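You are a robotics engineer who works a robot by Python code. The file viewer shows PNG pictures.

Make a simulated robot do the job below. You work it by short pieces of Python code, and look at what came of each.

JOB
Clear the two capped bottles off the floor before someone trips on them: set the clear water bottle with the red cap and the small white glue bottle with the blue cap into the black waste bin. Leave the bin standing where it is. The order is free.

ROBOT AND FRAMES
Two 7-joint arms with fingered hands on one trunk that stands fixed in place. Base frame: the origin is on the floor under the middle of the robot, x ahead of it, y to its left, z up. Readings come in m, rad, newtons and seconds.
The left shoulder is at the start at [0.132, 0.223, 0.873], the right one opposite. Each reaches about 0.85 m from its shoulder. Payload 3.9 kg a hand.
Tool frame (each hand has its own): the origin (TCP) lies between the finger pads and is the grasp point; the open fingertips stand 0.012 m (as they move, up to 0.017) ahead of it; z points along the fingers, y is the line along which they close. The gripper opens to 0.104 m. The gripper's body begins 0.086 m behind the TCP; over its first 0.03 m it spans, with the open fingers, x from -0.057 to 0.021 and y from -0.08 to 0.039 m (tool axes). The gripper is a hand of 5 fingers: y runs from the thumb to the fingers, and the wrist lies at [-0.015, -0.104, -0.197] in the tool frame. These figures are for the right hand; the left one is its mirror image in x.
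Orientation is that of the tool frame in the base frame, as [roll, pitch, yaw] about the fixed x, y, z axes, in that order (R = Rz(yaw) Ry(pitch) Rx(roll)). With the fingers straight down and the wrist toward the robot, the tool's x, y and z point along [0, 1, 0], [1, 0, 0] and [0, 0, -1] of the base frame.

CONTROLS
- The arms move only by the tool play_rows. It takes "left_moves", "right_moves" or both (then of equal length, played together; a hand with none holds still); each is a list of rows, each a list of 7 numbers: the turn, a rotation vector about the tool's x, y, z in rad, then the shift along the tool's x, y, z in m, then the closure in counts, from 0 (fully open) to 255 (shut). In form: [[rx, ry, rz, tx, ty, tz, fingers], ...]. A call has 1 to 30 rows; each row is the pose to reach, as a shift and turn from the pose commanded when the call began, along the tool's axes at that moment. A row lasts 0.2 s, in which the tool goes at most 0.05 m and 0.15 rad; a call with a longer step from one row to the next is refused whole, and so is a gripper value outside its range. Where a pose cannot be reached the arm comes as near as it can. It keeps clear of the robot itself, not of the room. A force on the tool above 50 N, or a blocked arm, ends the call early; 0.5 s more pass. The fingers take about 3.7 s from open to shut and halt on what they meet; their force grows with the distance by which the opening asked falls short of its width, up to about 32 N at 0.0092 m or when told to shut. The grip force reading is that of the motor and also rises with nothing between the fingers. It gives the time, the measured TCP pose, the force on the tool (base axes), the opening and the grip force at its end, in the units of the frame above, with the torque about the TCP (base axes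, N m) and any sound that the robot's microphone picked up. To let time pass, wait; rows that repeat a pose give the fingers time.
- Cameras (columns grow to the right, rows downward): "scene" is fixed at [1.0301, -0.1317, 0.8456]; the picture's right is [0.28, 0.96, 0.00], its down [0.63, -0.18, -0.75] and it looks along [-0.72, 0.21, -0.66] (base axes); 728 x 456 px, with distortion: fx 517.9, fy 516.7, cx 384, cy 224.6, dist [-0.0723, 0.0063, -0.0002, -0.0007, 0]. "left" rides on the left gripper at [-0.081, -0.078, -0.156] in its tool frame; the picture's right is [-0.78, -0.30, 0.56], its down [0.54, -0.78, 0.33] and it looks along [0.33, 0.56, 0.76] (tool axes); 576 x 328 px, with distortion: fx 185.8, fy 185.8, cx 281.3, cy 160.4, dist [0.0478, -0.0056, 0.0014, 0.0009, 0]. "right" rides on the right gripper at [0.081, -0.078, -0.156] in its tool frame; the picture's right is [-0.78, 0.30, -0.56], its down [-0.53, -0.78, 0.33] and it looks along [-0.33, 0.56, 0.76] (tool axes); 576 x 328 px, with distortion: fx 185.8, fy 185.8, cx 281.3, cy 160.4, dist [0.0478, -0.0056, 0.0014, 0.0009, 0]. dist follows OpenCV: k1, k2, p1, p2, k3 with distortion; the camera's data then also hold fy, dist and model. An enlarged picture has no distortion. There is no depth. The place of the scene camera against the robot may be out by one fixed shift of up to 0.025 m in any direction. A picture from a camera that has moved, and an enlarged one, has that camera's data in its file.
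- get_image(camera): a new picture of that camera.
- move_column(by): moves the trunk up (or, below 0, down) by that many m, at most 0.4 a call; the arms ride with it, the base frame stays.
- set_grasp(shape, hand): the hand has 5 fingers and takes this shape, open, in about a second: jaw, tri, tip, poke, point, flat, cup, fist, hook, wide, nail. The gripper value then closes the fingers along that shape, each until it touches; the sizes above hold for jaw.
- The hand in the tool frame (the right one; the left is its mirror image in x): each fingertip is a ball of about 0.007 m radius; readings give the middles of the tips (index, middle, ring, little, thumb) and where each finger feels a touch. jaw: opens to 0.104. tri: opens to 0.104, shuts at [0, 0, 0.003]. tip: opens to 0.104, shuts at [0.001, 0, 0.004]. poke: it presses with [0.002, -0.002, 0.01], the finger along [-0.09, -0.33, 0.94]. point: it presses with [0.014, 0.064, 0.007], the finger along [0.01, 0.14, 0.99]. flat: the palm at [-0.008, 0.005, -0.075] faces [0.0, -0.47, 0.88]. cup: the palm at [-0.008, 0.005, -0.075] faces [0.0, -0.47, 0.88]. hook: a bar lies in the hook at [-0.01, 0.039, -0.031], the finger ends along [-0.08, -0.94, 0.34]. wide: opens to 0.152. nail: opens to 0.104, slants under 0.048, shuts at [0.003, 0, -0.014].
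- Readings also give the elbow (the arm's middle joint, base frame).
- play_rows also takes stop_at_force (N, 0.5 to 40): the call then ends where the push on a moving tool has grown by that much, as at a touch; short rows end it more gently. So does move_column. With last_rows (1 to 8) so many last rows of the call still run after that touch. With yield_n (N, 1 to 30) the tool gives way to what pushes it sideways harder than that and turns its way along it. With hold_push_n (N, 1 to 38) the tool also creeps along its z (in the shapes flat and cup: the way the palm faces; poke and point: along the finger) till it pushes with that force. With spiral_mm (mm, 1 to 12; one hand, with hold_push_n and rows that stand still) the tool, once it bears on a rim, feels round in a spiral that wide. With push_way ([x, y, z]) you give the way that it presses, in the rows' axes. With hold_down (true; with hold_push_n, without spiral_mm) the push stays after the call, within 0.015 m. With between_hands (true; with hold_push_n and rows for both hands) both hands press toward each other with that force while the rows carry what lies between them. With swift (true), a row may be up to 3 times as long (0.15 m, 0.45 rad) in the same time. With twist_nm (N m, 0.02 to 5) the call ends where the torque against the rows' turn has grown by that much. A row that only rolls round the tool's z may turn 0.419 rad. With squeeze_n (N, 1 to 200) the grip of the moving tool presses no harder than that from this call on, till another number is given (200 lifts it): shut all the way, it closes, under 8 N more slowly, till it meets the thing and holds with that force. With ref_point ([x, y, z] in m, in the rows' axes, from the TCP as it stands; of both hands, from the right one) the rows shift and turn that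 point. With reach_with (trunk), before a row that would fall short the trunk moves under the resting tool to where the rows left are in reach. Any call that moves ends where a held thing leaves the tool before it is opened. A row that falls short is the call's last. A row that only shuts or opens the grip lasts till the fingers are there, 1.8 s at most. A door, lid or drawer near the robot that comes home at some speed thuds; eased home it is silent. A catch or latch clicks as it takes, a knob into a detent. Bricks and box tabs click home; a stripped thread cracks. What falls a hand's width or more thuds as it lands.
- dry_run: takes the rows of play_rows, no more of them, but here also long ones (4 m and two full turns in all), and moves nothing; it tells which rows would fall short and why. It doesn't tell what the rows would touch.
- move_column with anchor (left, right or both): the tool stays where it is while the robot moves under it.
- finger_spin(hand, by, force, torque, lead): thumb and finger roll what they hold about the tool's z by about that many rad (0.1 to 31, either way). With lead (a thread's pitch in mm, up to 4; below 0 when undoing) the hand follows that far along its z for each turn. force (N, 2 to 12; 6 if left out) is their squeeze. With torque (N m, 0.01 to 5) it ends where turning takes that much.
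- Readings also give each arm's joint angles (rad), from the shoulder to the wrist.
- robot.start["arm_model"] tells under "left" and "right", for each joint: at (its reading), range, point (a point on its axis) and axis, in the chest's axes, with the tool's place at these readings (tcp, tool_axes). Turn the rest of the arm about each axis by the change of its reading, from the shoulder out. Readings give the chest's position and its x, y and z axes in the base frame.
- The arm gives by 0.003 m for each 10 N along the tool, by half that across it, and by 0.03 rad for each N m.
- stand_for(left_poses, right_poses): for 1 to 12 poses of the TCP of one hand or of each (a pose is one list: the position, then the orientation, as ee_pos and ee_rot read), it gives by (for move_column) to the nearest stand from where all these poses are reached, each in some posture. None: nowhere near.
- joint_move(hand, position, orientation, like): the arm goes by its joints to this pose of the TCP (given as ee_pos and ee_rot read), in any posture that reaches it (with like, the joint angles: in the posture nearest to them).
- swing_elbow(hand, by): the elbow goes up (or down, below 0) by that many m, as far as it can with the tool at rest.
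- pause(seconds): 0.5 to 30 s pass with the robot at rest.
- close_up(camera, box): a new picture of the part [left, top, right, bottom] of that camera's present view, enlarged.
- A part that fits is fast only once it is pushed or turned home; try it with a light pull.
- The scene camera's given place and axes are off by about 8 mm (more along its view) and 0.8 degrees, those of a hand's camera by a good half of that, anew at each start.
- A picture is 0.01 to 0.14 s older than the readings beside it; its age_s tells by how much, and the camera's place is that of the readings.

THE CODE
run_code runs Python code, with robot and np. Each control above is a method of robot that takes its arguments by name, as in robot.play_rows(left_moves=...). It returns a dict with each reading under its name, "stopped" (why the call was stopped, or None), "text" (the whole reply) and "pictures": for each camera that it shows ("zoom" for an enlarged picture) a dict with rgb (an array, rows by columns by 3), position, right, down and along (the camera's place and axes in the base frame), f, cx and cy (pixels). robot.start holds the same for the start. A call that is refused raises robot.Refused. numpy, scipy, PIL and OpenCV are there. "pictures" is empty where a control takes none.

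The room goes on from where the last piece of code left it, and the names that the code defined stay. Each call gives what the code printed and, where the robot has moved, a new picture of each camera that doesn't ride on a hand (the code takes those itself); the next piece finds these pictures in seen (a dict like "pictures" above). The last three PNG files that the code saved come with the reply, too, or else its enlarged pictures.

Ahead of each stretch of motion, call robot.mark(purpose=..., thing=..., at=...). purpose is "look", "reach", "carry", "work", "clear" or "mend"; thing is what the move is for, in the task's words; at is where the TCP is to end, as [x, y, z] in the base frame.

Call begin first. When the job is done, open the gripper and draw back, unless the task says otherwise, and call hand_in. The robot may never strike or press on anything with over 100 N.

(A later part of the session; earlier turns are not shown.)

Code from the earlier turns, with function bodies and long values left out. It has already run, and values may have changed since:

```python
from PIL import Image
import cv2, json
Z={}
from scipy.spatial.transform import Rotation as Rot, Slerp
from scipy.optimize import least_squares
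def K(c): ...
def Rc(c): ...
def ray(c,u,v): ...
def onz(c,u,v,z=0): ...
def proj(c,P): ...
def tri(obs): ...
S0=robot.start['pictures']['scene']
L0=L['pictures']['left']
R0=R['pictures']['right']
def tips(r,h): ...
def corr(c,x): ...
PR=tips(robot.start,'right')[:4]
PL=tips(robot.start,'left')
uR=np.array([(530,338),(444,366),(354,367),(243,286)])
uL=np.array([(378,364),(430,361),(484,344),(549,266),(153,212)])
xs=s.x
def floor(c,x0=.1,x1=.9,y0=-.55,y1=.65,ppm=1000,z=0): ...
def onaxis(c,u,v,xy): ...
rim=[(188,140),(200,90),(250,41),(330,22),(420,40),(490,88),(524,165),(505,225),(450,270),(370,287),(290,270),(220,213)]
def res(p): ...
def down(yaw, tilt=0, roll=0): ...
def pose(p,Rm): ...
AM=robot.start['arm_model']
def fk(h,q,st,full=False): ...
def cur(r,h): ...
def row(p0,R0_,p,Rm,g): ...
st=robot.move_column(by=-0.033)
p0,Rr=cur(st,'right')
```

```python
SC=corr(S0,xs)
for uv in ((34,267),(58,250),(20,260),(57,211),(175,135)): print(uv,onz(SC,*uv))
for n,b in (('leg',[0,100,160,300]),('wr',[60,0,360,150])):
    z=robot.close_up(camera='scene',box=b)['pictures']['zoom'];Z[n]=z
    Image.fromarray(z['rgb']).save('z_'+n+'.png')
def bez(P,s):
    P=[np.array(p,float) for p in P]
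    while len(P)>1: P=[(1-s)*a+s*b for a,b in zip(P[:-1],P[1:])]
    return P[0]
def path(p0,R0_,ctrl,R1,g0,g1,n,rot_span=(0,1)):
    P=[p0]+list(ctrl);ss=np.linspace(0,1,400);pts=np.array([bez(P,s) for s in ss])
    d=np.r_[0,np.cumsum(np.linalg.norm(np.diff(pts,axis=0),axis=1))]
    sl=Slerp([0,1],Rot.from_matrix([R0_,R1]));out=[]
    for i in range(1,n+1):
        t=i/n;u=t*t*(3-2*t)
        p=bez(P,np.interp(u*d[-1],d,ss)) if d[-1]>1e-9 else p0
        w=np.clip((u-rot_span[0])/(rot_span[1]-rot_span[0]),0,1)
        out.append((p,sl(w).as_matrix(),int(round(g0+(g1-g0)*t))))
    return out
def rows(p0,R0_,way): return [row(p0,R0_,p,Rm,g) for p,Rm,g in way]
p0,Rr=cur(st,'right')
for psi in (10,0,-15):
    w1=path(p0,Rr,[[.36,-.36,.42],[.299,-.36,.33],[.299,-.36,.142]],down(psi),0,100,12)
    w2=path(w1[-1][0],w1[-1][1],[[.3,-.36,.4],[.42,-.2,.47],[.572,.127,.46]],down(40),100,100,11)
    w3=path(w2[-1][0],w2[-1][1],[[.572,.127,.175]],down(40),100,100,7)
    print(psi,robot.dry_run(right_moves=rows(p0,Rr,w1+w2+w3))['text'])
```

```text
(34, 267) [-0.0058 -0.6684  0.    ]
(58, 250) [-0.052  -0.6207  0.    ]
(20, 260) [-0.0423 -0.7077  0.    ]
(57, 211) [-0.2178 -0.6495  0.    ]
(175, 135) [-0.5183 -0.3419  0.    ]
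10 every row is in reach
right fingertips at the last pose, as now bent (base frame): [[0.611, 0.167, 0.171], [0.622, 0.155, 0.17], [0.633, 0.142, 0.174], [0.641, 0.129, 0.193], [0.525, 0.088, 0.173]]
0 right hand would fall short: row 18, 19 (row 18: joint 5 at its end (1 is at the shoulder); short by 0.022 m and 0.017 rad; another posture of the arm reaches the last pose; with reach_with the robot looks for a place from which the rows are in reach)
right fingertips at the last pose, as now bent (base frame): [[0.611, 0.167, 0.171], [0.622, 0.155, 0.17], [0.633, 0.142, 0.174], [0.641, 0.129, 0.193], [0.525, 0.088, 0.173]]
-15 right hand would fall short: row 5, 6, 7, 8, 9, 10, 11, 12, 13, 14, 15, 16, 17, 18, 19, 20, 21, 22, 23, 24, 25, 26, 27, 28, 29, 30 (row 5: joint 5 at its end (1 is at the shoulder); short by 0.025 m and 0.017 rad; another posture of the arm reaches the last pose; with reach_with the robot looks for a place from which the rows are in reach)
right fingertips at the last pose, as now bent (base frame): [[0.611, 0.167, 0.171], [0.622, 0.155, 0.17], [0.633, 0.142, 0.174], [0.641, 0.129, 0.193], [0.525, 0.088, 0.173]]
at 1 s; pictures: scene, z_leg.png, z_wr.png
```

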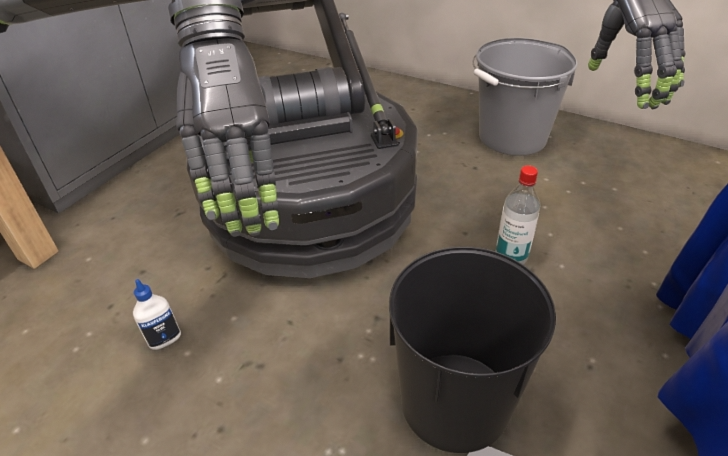

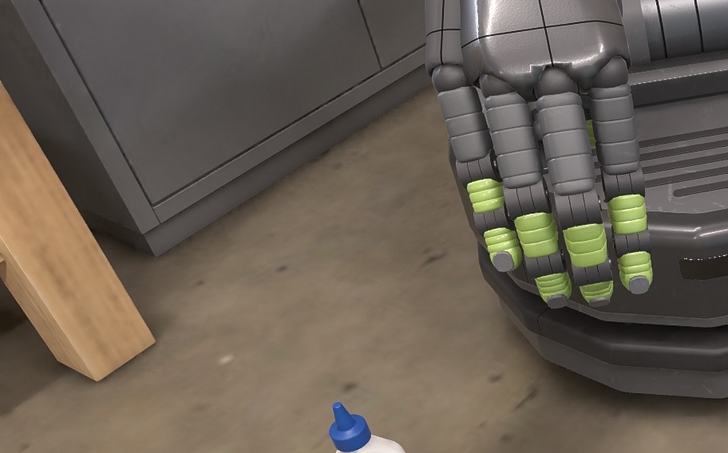

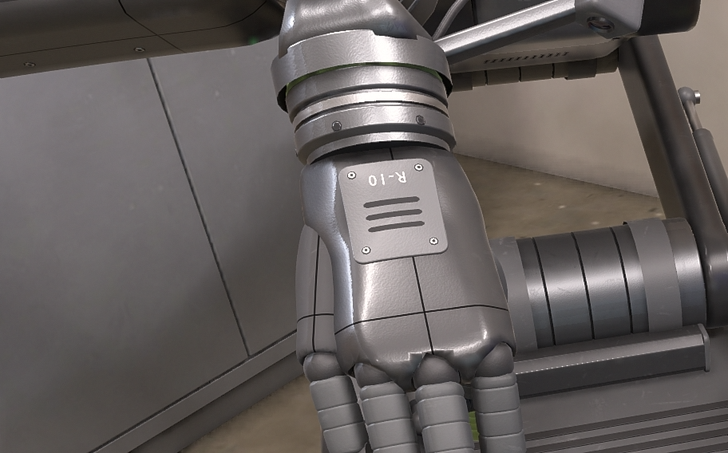

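```python
def check(rw):
    a=np.array([[0]*7]+rw);dp=np.linalg.norm(np.diff(a[:,3:6],axis=0),axis=1).max()
    rr=Rot.from_rotvec(a[:,:3]);dr=max((rr[i].inv()*rr[i+1]).magnitude() for i in range(len(rw)))
    return round(dp,4),round(dr,3)
def brief(r,h):
    print('stopped:',r['stopped'])
    print('\n'.join(l for l in r['text'].split('\n') if not l.startswith('left' if h=='right' else 'right')))
p0,Rr=cur(st,'right')
RG=down(20);G=np.array([.2985,-.361,.215])+.002*RG[:,0]
w=path(p0,Rr,[[.40,-.28,.43],G+[0,0,.12],G],RG,0,85,18)
rw=rows(p0,Rr,w);print(check(rw))
d=robot.dry_run(right_moves=rw)['text'];print(d)
if d.startswith('every'):
    robot.mark(purpose='reach',thing='small white glue bottle with the blue cap',at=[float(G[0]),float(G[1]),0.141])
    st=robot.set_grasp(shape='tri',hand='right')
    st=robot.play_rows(right_moves=rw);brief(st,'right')
    R1=robot.get_image(camera='right')['pictures']['right']
    Image.fromarray(R1['rgb']).resize((1152,656),Image.LANCZOS).save('r1.png')
    Z['r1']=robot.close_up(camera='right',box=[170,130,370,290])['pictures']['zoom']
    Image.fromarray(Z['r1']['rgb']).resize((1152,652),Image.LANCZOS).save('zr1.png');print(Z['r1']['rgb'].shape)
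    Z['s1']=robot.close_up(camera='scene',box=[70,200,230,360])['pictures']['zoom']
    Image.fromarray(Z['s1']['rgb']).resize((1456,906),Image.LANCZOS).save('zs1.png')
```

```text
(np.float64(0.0435), 0.029)
every row is in reach
right fingertips at the last pose, as now bent (base frame): [[0.349, -0.335, 0.213], [0.355, -0.351, 0.212], [0.361, -0.367, 0.216], [0.365, -0.381, 0.235], [0.241, -0.381, 0.214]]
stopped: None
time_s: 7.7
right_ee_pos: [0.2971, -0.3598, 0.2172]
right_ee_rot: [-3.138, -0.001, 1.917]
right_force: [0.6, -0.6, 0.7]
right_moment: [-0.03, -0.01, 0.0]
right_gripper_width: 0.0703
right_finger_force: 0.0
right_shape: tri
right_fingertips: [[0.0091, 0.042, 0.0041], [-0.0074, 0.0414, 0.0042], [-0.0247, -0.0069, -0.0552], [-0.0364, -0.0076, -0.0606], [-0.0006, -0.0418, 0.0033]]
right_joint angles: [-0.187, 0.881, -0.286, 1.669, -2.871, 0.086, -2.787]
right_elbow: [0.0277, -0.4703, 0.6565]
right joints allow a turn about the tool's z of: [0.524, -0.524]
trunk travel left (down, up): [0.0, 0.391]
chest position: [0.1209, -0.0003, 0.8437]
chest axes: [[0.8579, 0.0, -0.5138], [0.0, 1.0, -0.0001], [0.5138, 0.0001, 0.8579]]
(326, 576, 3)
at 8 s; pictures: scene, r1.png, zr1.png, zs1.png
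```

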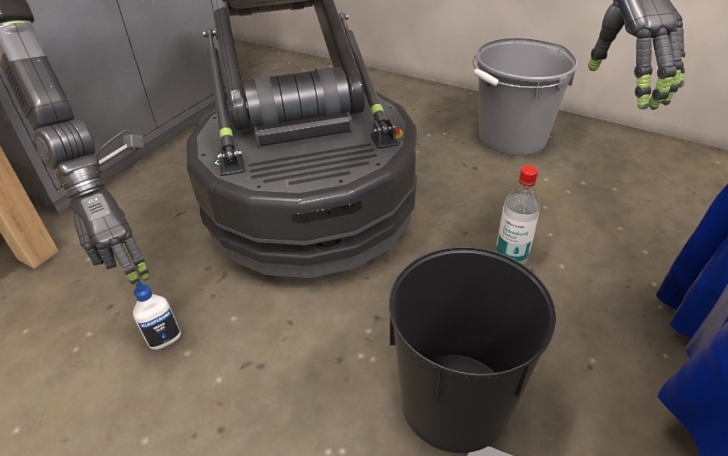

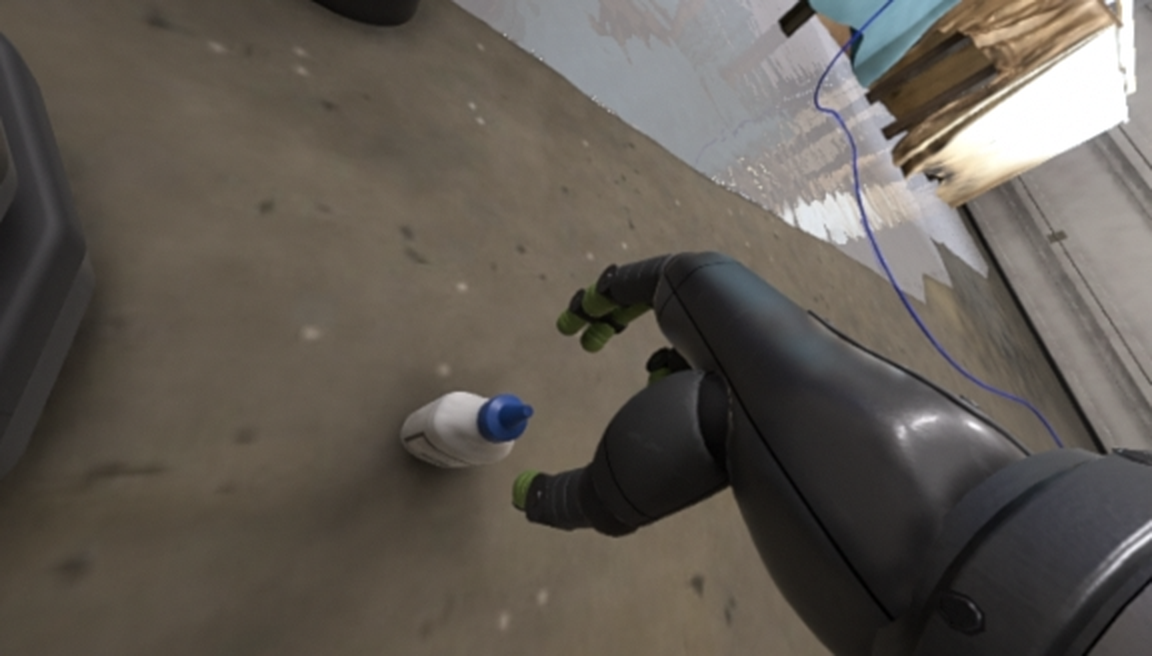

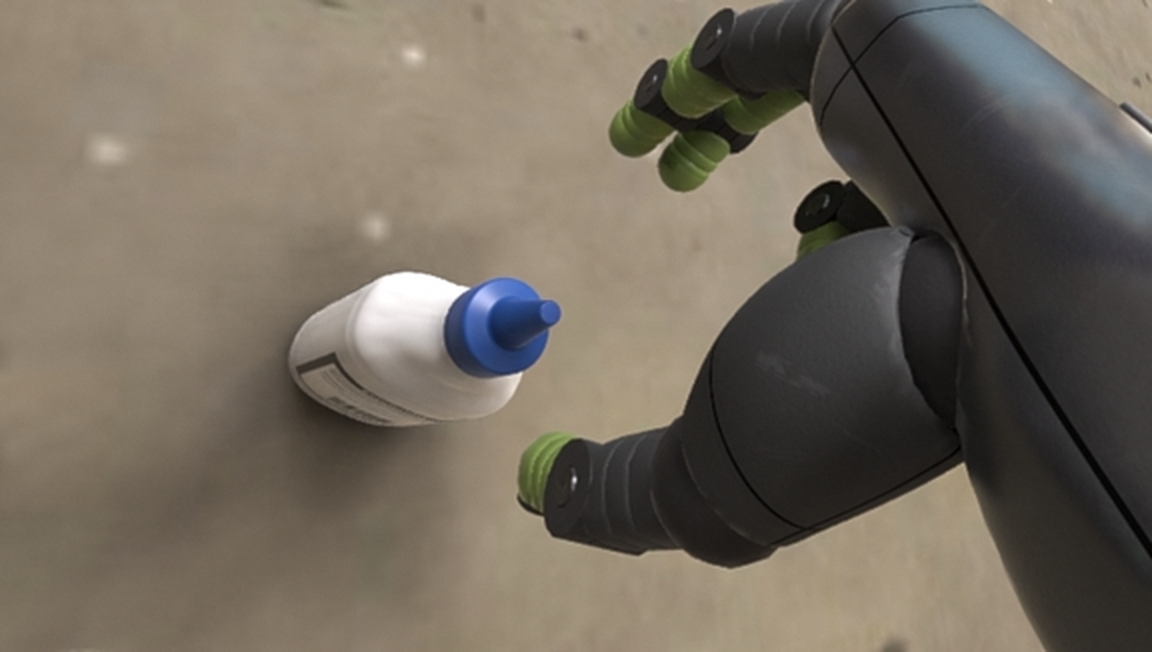

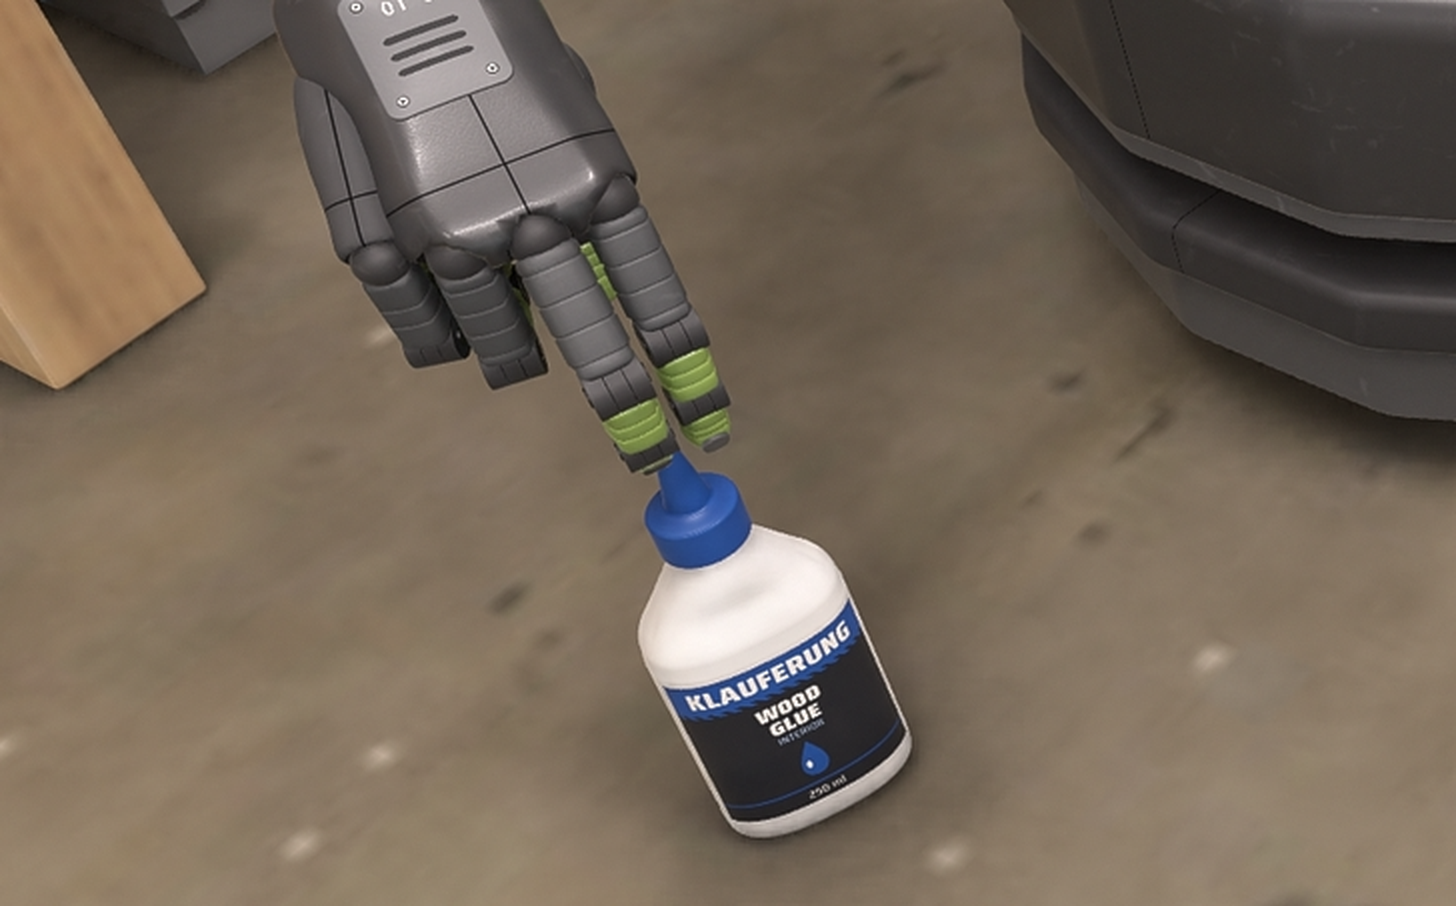

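```python
def h2(U,V): return ((U+.5)/2-.5,(V+.5)/2-.5)
def hcorr(c,Rt,x): return corr(c,np.r_[Rt@x[:3],Rt@x[3:]])
def fp(U,V): return np.array([.1+V/1000,-.55+U/1000,0])
st1=st
RtR0=cur(robot.start,'right')[1];RtL0=cur(robot.start,'left')[1];RtR1=cur(st1,'right')[1]
# camera getters from the parameter vector
cS=lambda c:(lambda x:corr(c,x[:6]))
cR=lambda c,Rt:(lambda x:hcorr(c,Rt,x[6:12]))
cL=lambda c,Rt:(lambda x:hcorr(c,Rt,x[12:18]))
oS=lambda U,V:(cS(S0),proj(SC,fp(U,V))[0])
oL=lambda U,V:(cL(Z['lf'],RtL0),proj(Z['lf'],fp(U,V))[0])
oR=lambda U,V:(cR(Z['rf'],RtR0),proj(Z['rf'],fp(U,V))[0])
o1=lambda U,V:(cR(Z['r1'],RtR1),h2(U,V))
o1f=lambda U,V:(cR(R1,RtR1),h2(U,V))
os1=lambda U,V:(cS(Z['s1']),h2(U,V))
spots=[[oS(556,352),oL(553,355),oR(559,344)],[oS(576,366),oL(573,369),oR(579,357)],[oS(587,299),oL(584,301),oR(590,289),o1f(216,47)],
[oS(1059,257),oL(1058,255)],[oS(980,499),oL(981,499)],[oS(1124,536),oL(1125,536)],[oS(289,327),oR(288,322),o1(413,55)],[oS(156,414),oR(156,411)],[oS(455,521),oR(458,516),o1f(472,106)],
[o1(106,151),os1(1211,657)],[o1(374,228),os1(946,858)],[o1f(543,597),os1(301,846)],[o1f(504,621),os1(381,755)]]
known=[(cS(Z['rh']),u,P) for u,P in zip(uR,PR)]+[(cS(Z['lh']),u,P) for u,P in zip(uL,PL)]
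T1=tips(st1,'right')
known+=[o1(634,131)+(T1[0],),o1(683,166)+(T1[1],),o1(548,468)+(T1[4],),os1(704,424)+(T1[0],)]
def ba(x):
    r=[]
    for sp in spots:
        P=np.array([onz(f(x),*uv)[:2] for f,uv in sp]);r+=list((P-P.mean(0)).ravel()/.001)
    for f,uv,P in known:
        c=f(x);d=ray(c,*uv);v=P-c['position'];r+=list((v-d*(v@d))/.0012)
    return np.r_[r,x[:3]/.016,x[3:6]/.01,x[6:9]/.003,x[9:12]/.006,x[12:15]/.003,x[15:18]/.006]
s=least_squares(ba,np.r_[xs,np.zeros(12)]);X=s.x;print(X.reshape(3,6),np.abs(s.fun).max(),np.sqrt((s.fun**2).mean()))
c1=hcorr(Z['r1'],RtR1,X[6:12]);ZG=corr(Z['glue'],X[:6])
print('tip',tri([(c1,)+h2(551,313),(ZG,253,51)]))
print('captop',tri([(c1,)+h2(505,327),(ZG,276,100)]))
print('raw',tri([(Z['r1'],)+h2(505,327),(corr(Z['glue'],xs),276,100)]))
for z in (.13,.146,.173): print(onz(c1,*h2(505,327),z),onz(c1,*h2(551,313),z),onz(ZG,276,100,z))
print(T1)
```

```text
[[-0.001   0.0182 -0.0009 -0.0077  0.0055 -0.0121]
 [ 0.0005  0.012   0.0084  0.0093 -0.0052  0.0125]
 [-0.0002 -0.0008  0.0025  0.0035  0.001   0.0037]] 9.61756373358162 1.4697499407116192
tip [ 0.3001 -0.363   0.1757]
captop [ 0.2994 -0.3632  0.1485]
raw [ 0.2955 -0.3652  0.1444]
[ 0.3073 -0.3683  0.13  ] [ 0.3227 -0.3771  0.13  ] [ 0.28   -0.3695  0.13  ]
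[ 0.3005 -0.3641  0.146 ] [ 0.3148 -0.3723  0.146 ] [ 0.2968 -0.3638  0.146 ]
[ 0.289  -0.3571  0.173 ] [ 0.3016 -0.3643  0.173 ] [ 0.3251 -0.3541  0.173 ]
[[ 0.3335 -0.337   0.213 ]
 [ 0.3385 -0.3527  0.2128]
 [ 0.2992 -0.3854  0.2724]
 [ 0.3025 -0.3966  0.2778]
 [ 0.258  -0.3745  0.214 ]]
at 8 s; pictures: none, as the robot has not moved
```

```python
def rep(x):
    for sp in spots:
        P=np.array([onz(f(x),*uv)[:2] for f,uv in sp]);print(P.mean(0),np.round((P-P.mean(0)).ravel()*1000,1))
    for f,uv,P in known:
        c=f(x);d=ray(c,*uv);v=P-c['position'];print(np.round((v-d*(v@d))*1000,1))
s=least_squares(ba,np.r_[xs,np.zeros(12)],loss='cauchy',f_scale=2);X=s.x;print(X.reshape(3,6));rep(X)
c1=hcorr(Z['r1'],RtR1,X[6:12]);ZG=corr(Z['glue'],X[:6])
print('tip',tri([(c1,)+h2(551,313),(ZG,253,51)]))
print('captop',tri([(c1,)+h2(505,327),(ZG,276,100)]))
```

```text
[[-0.0005  0.0179  0.     -0.0081  0.0047 -0.012 ]
 [ 0.0021  0.0095  0.0059  0.0041 -0.0079  0.0063]
 [-0.0001 -0.0007  0.0028  0.0025  0.0007  0.0047]]
[0.4512 0.0049] [-0.  -0.3 -0.2 -0.3  0.2  0.6]
[0.4648 0.0248] [ 0.3 -0.1  0.2 -0.4 -0.5  0.4]
[0.397  0.0353] [ 0.8  0.1  0.4  0.3  0.   1.2 -1.2 -1.6]
[0.3539 0.5078] [ 0.2 -0.2 -0.2  0.2]
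[0.5967 0.4297] [ 0.3 -0.3 -0.3  0.3]
[0.6337 0.5733] [-0.2  0.1  0.2 -0.1]
[ 0.427  -0.2637] [-0.1  0.5  0.6 -0.2 -0.5 -0.3]
[ 0.5151 -0.3961] [-0.2 -0.   0.2  0. ]
[ 0.6219 -0.0889] [-0.8 -6.9 -0.6 -6.9  1.5 13.7]
[ 0.285  -0.2245] [ 0.1 -0.2 -0.1  0.2]
[ 0.3482 -0.3207] [-0.6  0.3  0.6 -0.3]
[ 0.276  -0.5414] [ 0.4 -0.5 -0.4  0.5]
[ 0.2416 -0.5193] [ 0.5 -0.3 -0.5  0.3]
[-0.  -0.5  0. ]
[-1.  -0.4  1.3]
[-0.8 -1.1  1.2]
[ 0.6  0.6 -0.9]
[ 0.  -0.7 -1.2]
[0.2 0.2 0.1]
[0.4 0.4 0.1]
[-0.3 -1.1 -1.7]
[ 1.4  1.5 -0.4]
[-0.1  0.5 -0.2]
[-0.3  1.1 -0.6]
[ 0.  -1.4  0.6]
[-0.6  1.6  0. ]
tip [ 0.3004 -0.3634  0.1753]
captop [ 0.2996 -0.3636  0.148 ]
at 8 s; pictures: none, as the robot has not moved
```

```python
def go(h,way,**kw):
    global st
    p0,Rr=cur(st,h);rw=rows(p0,Rr,way);print(check(rw))
    d=robot.dry_run(**{h+'_moves':rw})['text'].split('\n')[0];print(d)
    if not d.startswith('every'): return False
    st=robot.play_rows(**{h+'_moves':rw},**kw);brief(st,h);return st['stopped'] is None
def zoom(n,cam,box):
    z=robot.close_up(camera=cam,box=box)['pictures']['zoom'];Z[n]=z
    hh,ww=z['rgb'].shape[:2];Image.fromarray(z['rgb']).resize((2*ww,2*hh),Image.LANCZOS).save('z'+n+'.png');return z
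p0,Rr=cur(st,'right');G=np.array([.2995,-.3635,.1425])
go('right',path(p0,Rr,[G+[0,0,.04],G],RG,85,145,7))
zoom('r2','right',[220,130,380,260]);zoom('s2','scene',[90,230,220,360]);
```

```text
(np.float64(0.0159), 0.001)
every row is in reach
stopped: None
time_s: 9.6
right_ee_pos: [0.2984, -0.3643, 0.1418]
right_ee_rot: [-3.138, -0.001, 1.917]
right_force: [0.5, -0.2, 0.9]
right_moment: [0.0, 0.01, -0.01]
right_gripper_width: 0.044
right_finger_force: 0.1
right_shape: tri
right_fingertips: [[0.0077, 0.0291, 0.0034], [-0.0077, 0.0289, 0.0036], [-0.0247, -0.0069, -0.0552], [-0.0365, -0.0076, -0.0616], [0.0002, -0.0289, 0.0033]]
right_joint angles: [0.065, 0.784, -0.515, 1.316, -2.88, -0.08, -2.8]
right_elbow: [0.0583, -0.447, 0.604]
right joints allow a turn about the tool's z of: [0.524, -1.222]
trunk travel left (down, up): [0.0, 0.391]
chest position: [0.121, -0.0003, 0.8437]
chest axes: [[0.8578, -0.0001, -0.5139], [0.0, 1.0, -0.0001], [0.5139, 0.0001, 0.8578]]
at 10 s; pictures: scene, zr2.png, zs2.png
```

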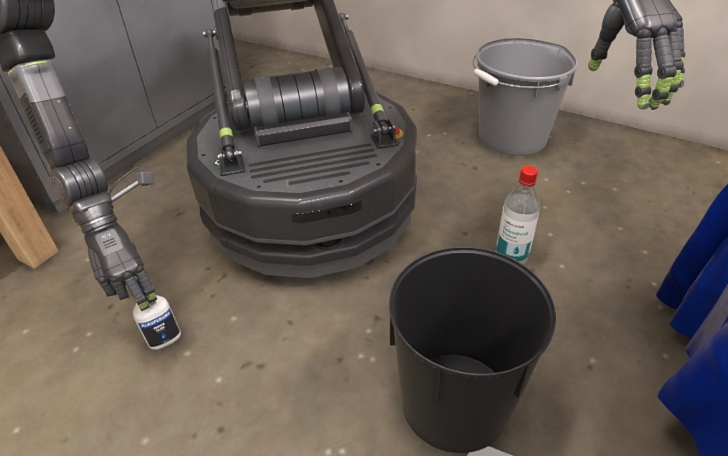

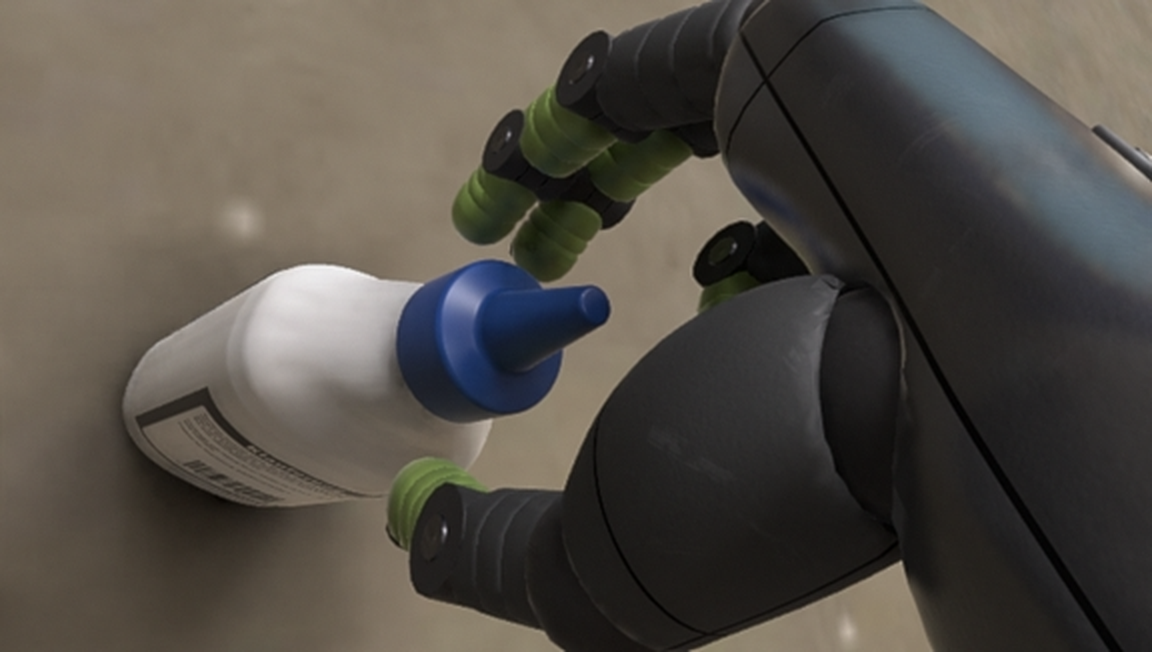

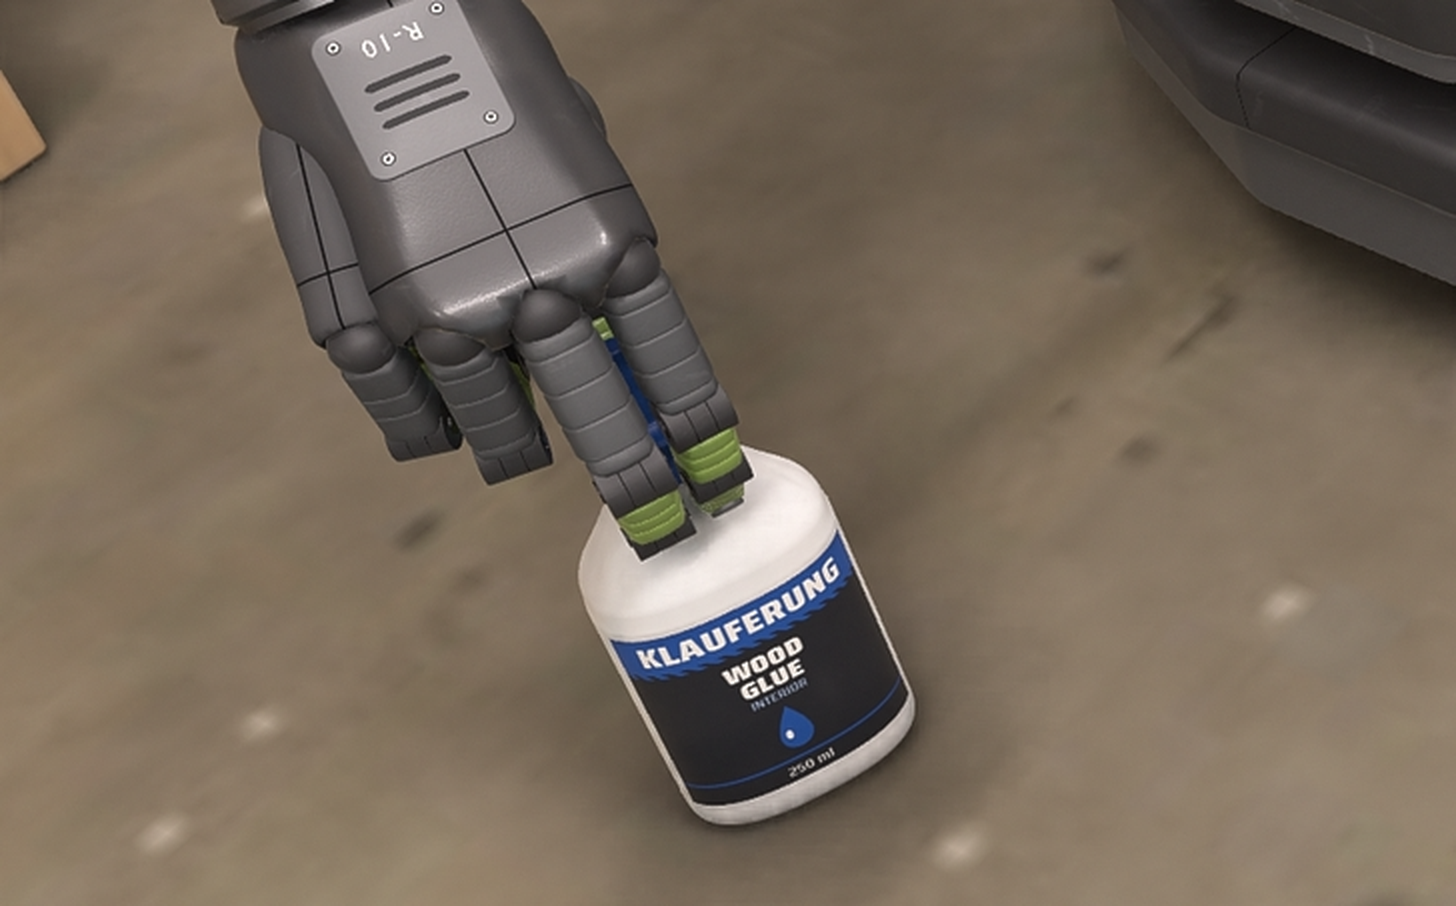

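```python
st=robot.play_rows(right_moves=[[0,0,0,0,0,0,255]],squeeze_n=16);brief(st,'right')
zoom('r3','right',[220,130,380,260]);st3=st
```

```text
stopped: None
time_s: 11.6
right_ee_pos: [0.2984, -0.3645, 0.1422]
right_ee_rot: [-3.138, -0.001, 1.917]
right_force: [1.3, -0.4, 1.4]
right_mean force: [0.22, -0.07, 0.43]
right_moment: [0.01, -0.03, 0.02]
right_gripper_width: 0.0227
right_finger_force: 13.7
right_shape: tri
right_fingertips: [[0.0093, 0.0181, 0.0046], [-0.0082, 0.0167, 0.0042], [-0.0245, -0.0074, -0.0621], [-0.0353, -0.0079, -0.0682], [-0.0003, -0.0199, 0.0033]]
right_touch: [[0.0079, 0.0138, 0.0042], [-0.0056, 0.0135, 0.0039], -, -, [0.0007, -0.0139, 0.0032]]
right_joint angles: [0.063, 0.784, -0.513, 1.316, -2.88, -0.08, -2.801]
right_elbow: [0.0583, -0.447, 0.604]
right joints allow a turn about the tool's z of: [0.524, -1.222]
trunk travel left (down, up): [0.0, 0.391]
chest position: [0.1209, -0.0003, 0.8437]
chest axes: [[0.8579, -0.0001, -0.5139], [0.0, 1.0, -0.0002], [0.5139, 0.0001, 0.8579]]
at 12 s; pictures: scene, zr3.png
```

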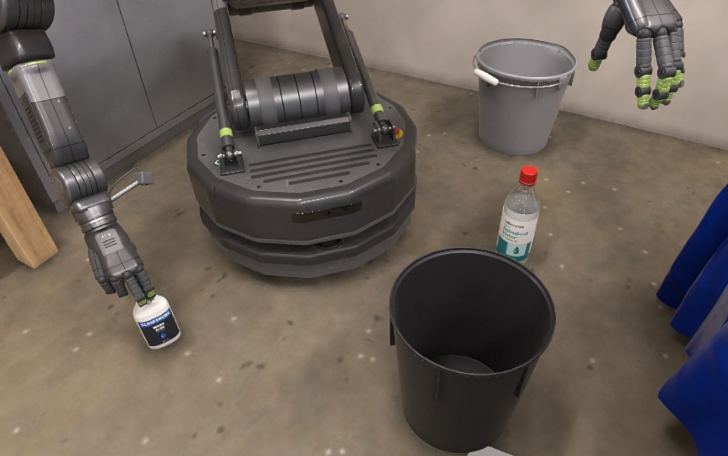

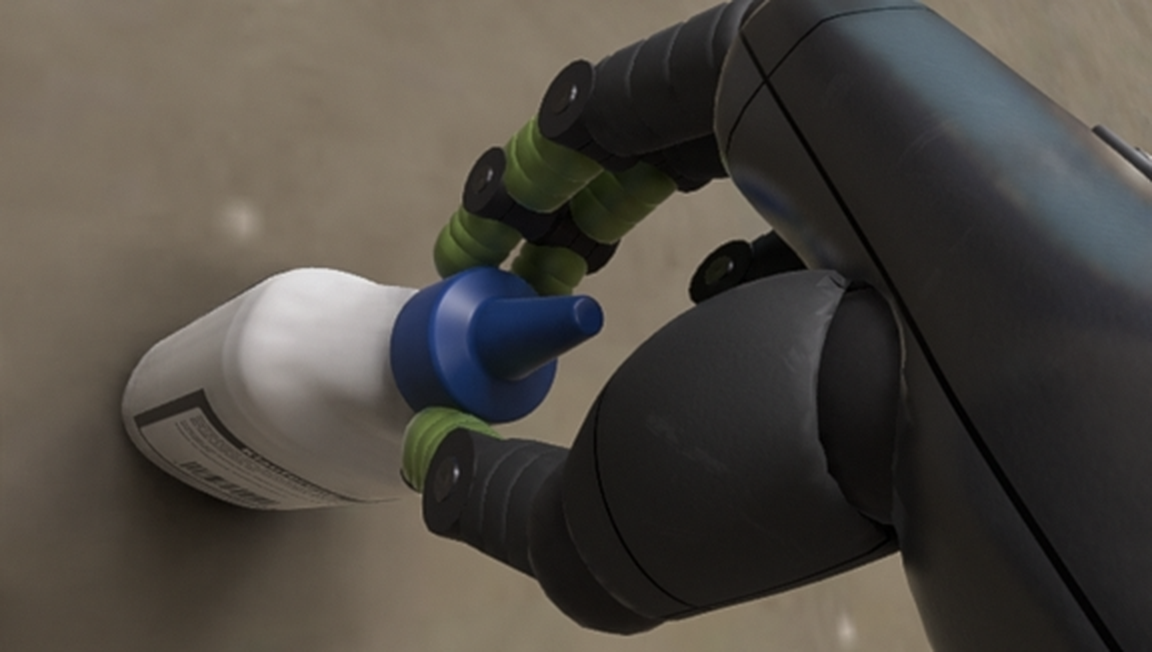

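```python
ZB=corr(Z['bin'],X[:6]);cL0=hcorr(L0,RtL0,X[12:18]);cR0=hcorr(R0,RtR0,X[6:12])
rimL=[h2(*p) for p in ((745,268),(790,195),(920,150),(1030,174),(1077,245),(1030,324),(900,369),(790,342))]
rimR=[h2(*p) for p in ((60,187),(200,210),(298,312),(240,410),(100,464))]
cLf=hcorr(Z['lf'],RtL0,X[12:18]);cRf=hcorr(Z['rf'],RtR0,X[6:12])
rimLf=[proj(Z['lf'],fp(*p))[0] for p in ((515,433),(615,409),(700,434),(765,492),(795,595))]
rimRf=[proj(Z['rf'],fp(*p))[0] for p in ((775,343),(690,380),(636,450),(616,535),(640,630))]
def res(p): return [np.hypot(*(onz(c,u,v,p[2])[:2]-p[:2]))-p[3] for c,rr in ((ZB,rim),(cL0,rimL),(cR0,rimR),(cLf,rimLf),(cRf,rimRf)) for u,v in rr]
s=least_squares(res,[.6,.15,.27,.12]);B=s.x;print(B,np.round(s.fun*1000,1))
W=np.array([-.015,-.1045,-.1973]);ax=np.array([0,.602,.799]);e1=np.array([1.,0,0]);e2=np.cross(ax,e1)
th=np.linspace(0,2*np.pi,40)
def ring(s_,r): return W+ax*s_+r*(np.outer(np.cos(th),e1)+np.outer(np.sin(th),e2))
z=zoom('s3','scene',[20,130,200,300]);c=corr(z,X[:6]);im=cv2.resize(z['rgb'],None,fx=2,fy=2,interpolation=cv2.INTER_CUBIC)
p0,Rr=cur(st,'right')
R3=robot.get_image(camera='right')['pictures']['right'];c3=hcorr(R3,Rr,X[6:12]);im3=cv2.resize(R3['rgb'],None,fx=2,fy=2,interpolation=cv2.INTER_CUBIC)
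for s_,r,col in ((.055,.0375,(255,0,0)),(.07,.0375,(255,255,0)),(.09,.032,(0,255,0))):
    cv2.polylines(im,[(proj(c,ring(s_,r)@Rr.T+p0)*2).astype(np.int32)],False,col,1)
    cv2.polylines(im3,[np.clip(proj({**c3,'dist':np.zeros(5)},ring(s_,r)@Rr.T+p0)*2,-5000,5000).astype(np.int32)],False,col,1)
Image.fromarray(im).save('zs3.png');Image.fromarray(im3).save('r3.png')
```

```text
[0.5954 0.1442 0.2664 0.12  ] [-1.3 -1.   1.1  1.3  0.1  0.2  0.3 -0.3  1.   2.9  2.7 -2.5 -2.5 -2.8  1.9  2.8  1.3 -1.1 -0.  -1.8 -0.5 -0.9 -0.  -0.6 -1.9  0.6  1.9  1.8  2.5
 -0.2 -1.3 -1.1 -2.3 -1.1  1. ]
at 12 s; pictures: zs3.png, r3.png
```

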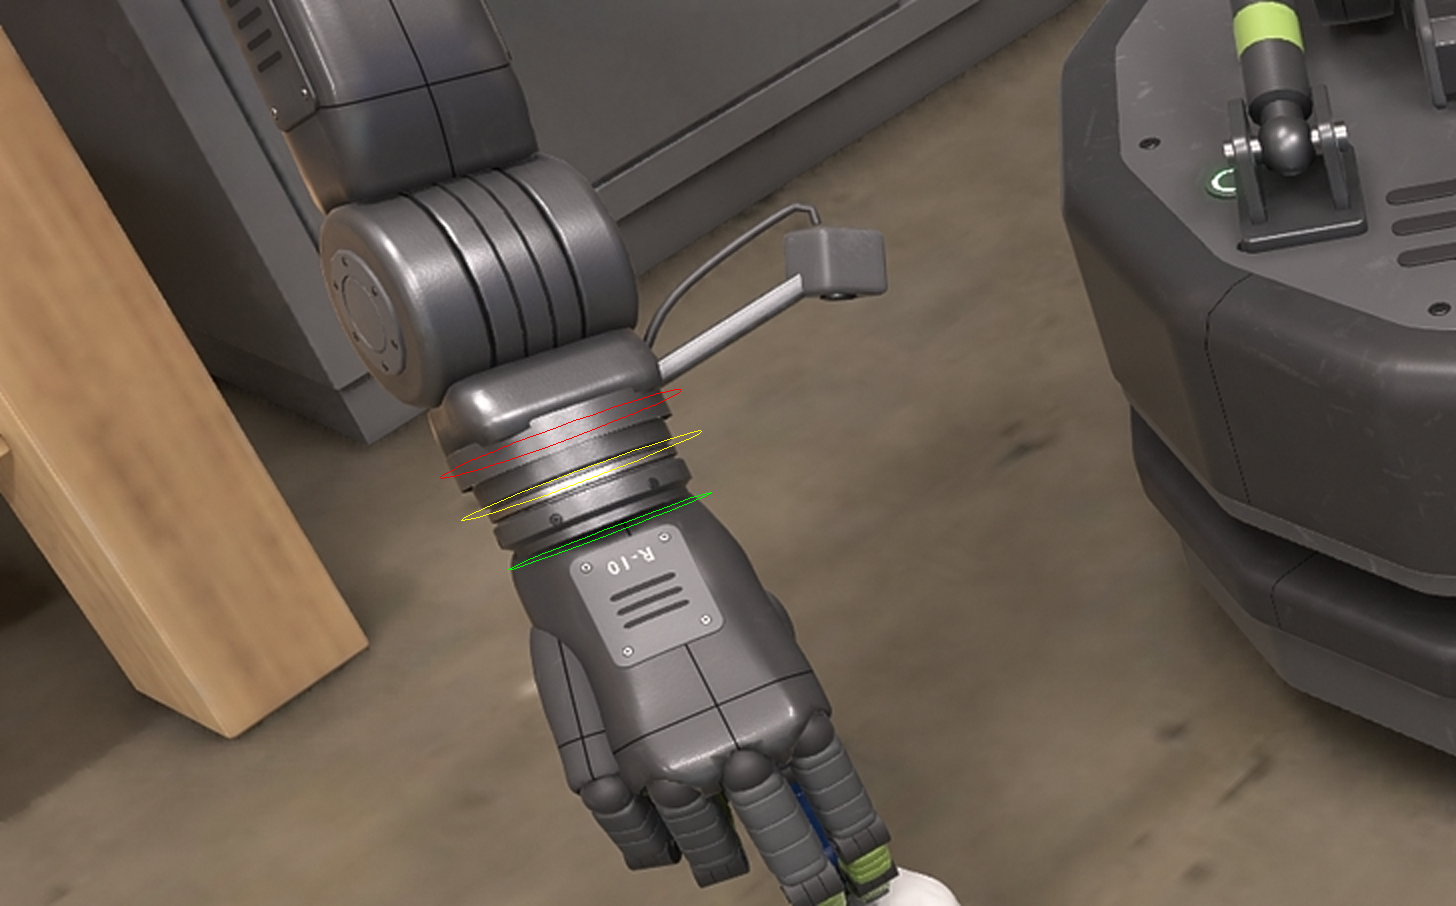

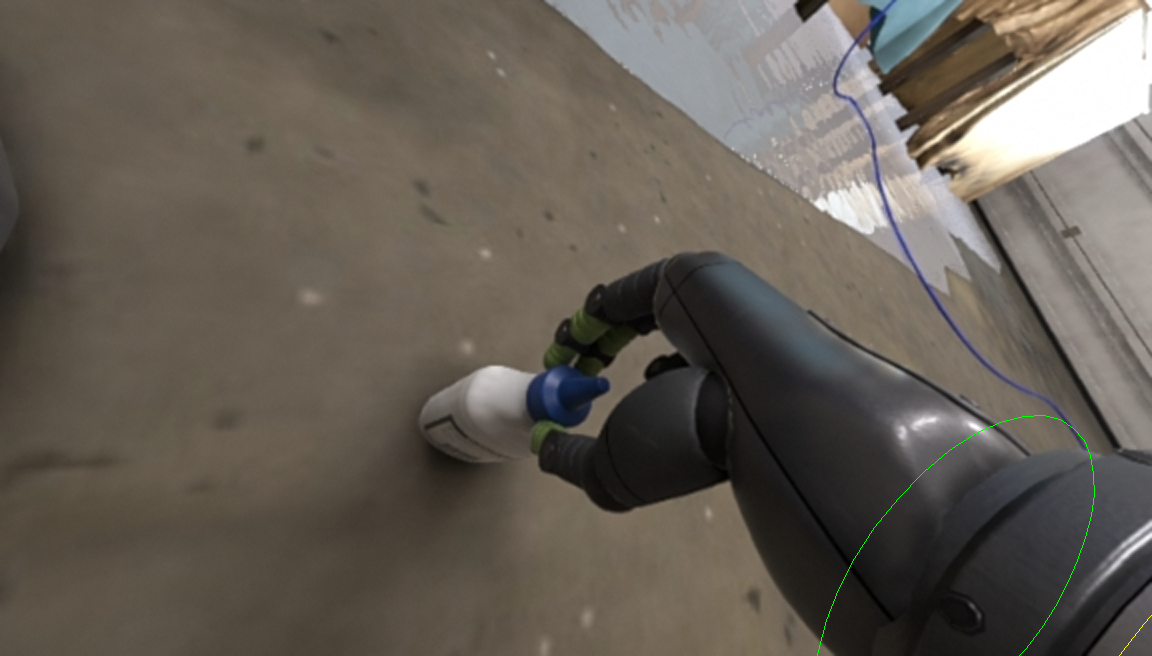

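```python
pts=[ring(s_,.035) for s_ in np.linspace(.03,.062,6)]+[ring(s_,.031) for s_ in np.linspace(.062,.083,6)]
pts+=[W+ax*s_+np.outer(np.cos(th),e1)*a+np.outer(np.sin(th),e2)*.023 for s_,a in zip(np.linspace(.085,.16,12),np.linspace(.032,.045,12))]
sph=np.random.default_rng(0).normal(size=(80,3));sph/=np.linalg.norm(sph,axis=1)[:,None]
for a,b in (((0,-.03,-.085),(0,-.045,-.04)),((0,-.045,-.04),(0,-.035,0))):
    pts+=[np.array(a)*(1-t)+np.array(b)*t+.012*sph for t in np.linspace(0,1,6)]
pts+=[W+.055*sph,np.array([.085,-.08,-.16])+.022*sph]
HP=np.vstack(pts)
def clear(p,Rm,HP=HP):
    Q=HP@Rm.T+p;r=np.hypot(Q[:,0]-B[0],Q[:,1]-B[1]);z=Q[:,2]
    rin=.094+(.112-.094)*np.clip(z,0,B[2])/B[2]
    d=np.where(z<B[2],np.maximum(rin-r,z-B[2]),np.hypot(np.maximum(rin-r,0)+np.maximum(r-.121,0),z-B[2]))
    return d.min(),HP[d.argmin()]
SH=np.array([.1535,-.2232,.8247])
print('Lmax', np.linalg.norm(np.array([.55,.11,.14])+down(38)@W-SH)-.009)
Lmax=np.linalg.norm(np.array([.55,.11,.14])+down(38)@W-SH)-.009
for tl in (-5,0,5,10):
  for yaw in (25,35,45):
    Rm=down(yaw,tl);best=None
    for x in np.arange(.52,.63,.003):
      for y in np.arange(.07,.18,.003):
        w_=np.array([x,y,0])+Rm@W;hd=np.linalg.norm(w_[:2]-SH[:2]);z=SH[2]-np.sqrt(Lmax**2-hd**2)-w_[2]
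        if best and z>best[2]: continue
        c,pt=clear(np.array([x,y,z]),Rm)
        if c>.008: best=(x,y,z,c,pt)
    print(tl,yaw,np.array(best[:4]),best[4])
```

```text
Lmax 0.629912859686498
-5 25 [0.556  0.118  0.1682 0.0087] [-0.0039 -0.0553 -0.0353]
-5 35 [0.556  0.118  0.1681 0.0087] [-0.002  -0.0552 -0.034 ]
-5 45 [0.553  0.121  0.1705 0.0087] [ 0.0056 -0.0555 -0.0413]
0 25 [0.553  0.133  0.1681 0.0081] [-0.0164 -0.0635 -0.1047]
0 35 [0.553  0.133  0.1668 0.009 ] [-0.0164 -0.0635 -0.1047]
0 45 [0.55  0.133 0.167 0.008] [ 0.0056 -0.0555 -0.0413]
5 25 [0.574  0.124  0.1718 0.0082] [-0.0272 -0.0623 -0.1055]
5 35 [0.568  0.13   0.17   0.0083] [-0.0272 -0.0623 -0.1055]
5 45 [0.562  0.133  0.1702 0.0084] [-0.0163 -0.0676 -0.1101]
10 25 [0.571  0.142  0.1786 0.009 ] [-0.0219 -0.0631 -0.1049]
10 35 [0.568  0.148  0.1777 0.0082] [-0.0162 -0.0793 -0.1123]
10 45 [0.565  0.148  0.1778 0.0083] [-0.0162 -0.0793 -0.1123]
at 12 s; pictures: none, as the robot has not moved
```

```python
p0,Rr=cur(st,'right');RB=down(35);PG=np.array([.556,.131,.169])
w=path(p0,Rr,[[.30,-.362,.30],[.42,-.26,.48],[.55,.06,.50],[.585,.14,.44]],RB,255,255,26,rot_span=(0,.6))
for p,_,_ in w[10:]: print(p,round(np.hypot(*(p[:2]-B[:2]))-.12-.035,3),round(p[2]-.142-B[2],3))
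robot.mark(purpose='carry',thing='small white glue bottle with the blue cap',at=PG.tolist())
go('right',w)
zoom('r4','right',[100,90,400,328]);zoom('s4','scene',[340,40,640,400]);
```

```text
[ 0.3875 -0.2486  0.3767] 0.289 -0.032
[ 0.4068 -0.2179  0.3986] 0.253 -0.01
[ 0.4265 -0.1848  0.4176] 0.215 0.009
[ 0.4462 -0.15    0.4333] 0.175 0.025
[ 0.4655 -0.1144  0.4459] 0.134 0.037
[ 0.4841 -0.0787  0.4554] 0.094 0.047
[ 0.5017 -0.0435  0.4619] 0.055 0.054
[ 0.5181 -0.0096  0.4656] 0.017 0.057
[0.5331 0.0223 0.4668] -0.018 0.058
[0.5464 0.0516 0.4656] -0.05 0.057
[0.558  0.0777 0.4625] -0.079 0.054
[0.5676 0.0998 0.4578] -0.103 0.049
[0.5752 0.1174 0.4521] -0.121 0.044
[0.5807 0.13   0.4463] -0.135 0.038
[0.5839 0.1375 0.4418] -0.142 0.033
[0.585 0.14  0.44 ] -0.144 0.032
(np.float64(0.0429), 0.025)
every row is in reach
stopped: None
time_s: 17.5
right_ee_pos: [0.5823, 0.1417, 0.4403]
right_ee_rot: [3.137, -0.001, 2.189]
right_force: [-0.2, 0.6, -2.6]
right_moment: [-0.01, 0.01, -0.01]
right_gripper_width: 0.0211
right_finger_force: 16.3
right_shape: tri
right_fingertips: [[0.0085, 0.0185, 0.0043], [-0.0092, 0.0162, 0.0037], [-0.0253, -0.0046, -0.0654], [-0.0369, -0.0065, -0.0716], [0.0001, -0.0183, 0.0032]]
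right_touch: [[0.0051, 0.014, 0.0037], [-0.0067, 0.0127, 0.0037], -, -, [0.0003, -0.0137, 0.0035]]
right_joint angles: [1.518, 0.068, -1.445, 1.485, -2.642, 1.129, -2.281]
right_elbow: [0.4256, -0.2258, 0.6445]
right joints allow a turn about the tool's z of: [1.396, -0.524]
trunk travel left (down, up): [0.0, 0.391]
chest position: [0.1228, 0.0016, 0.8446]
chest axes: [[0.8572, -0.0011, -0.515], [0.0, 1.0, -0.0022], [0.515, 0.0019, 0.8572]]
at 18 s; pictures: scene, zr4.png, zs4.png
```

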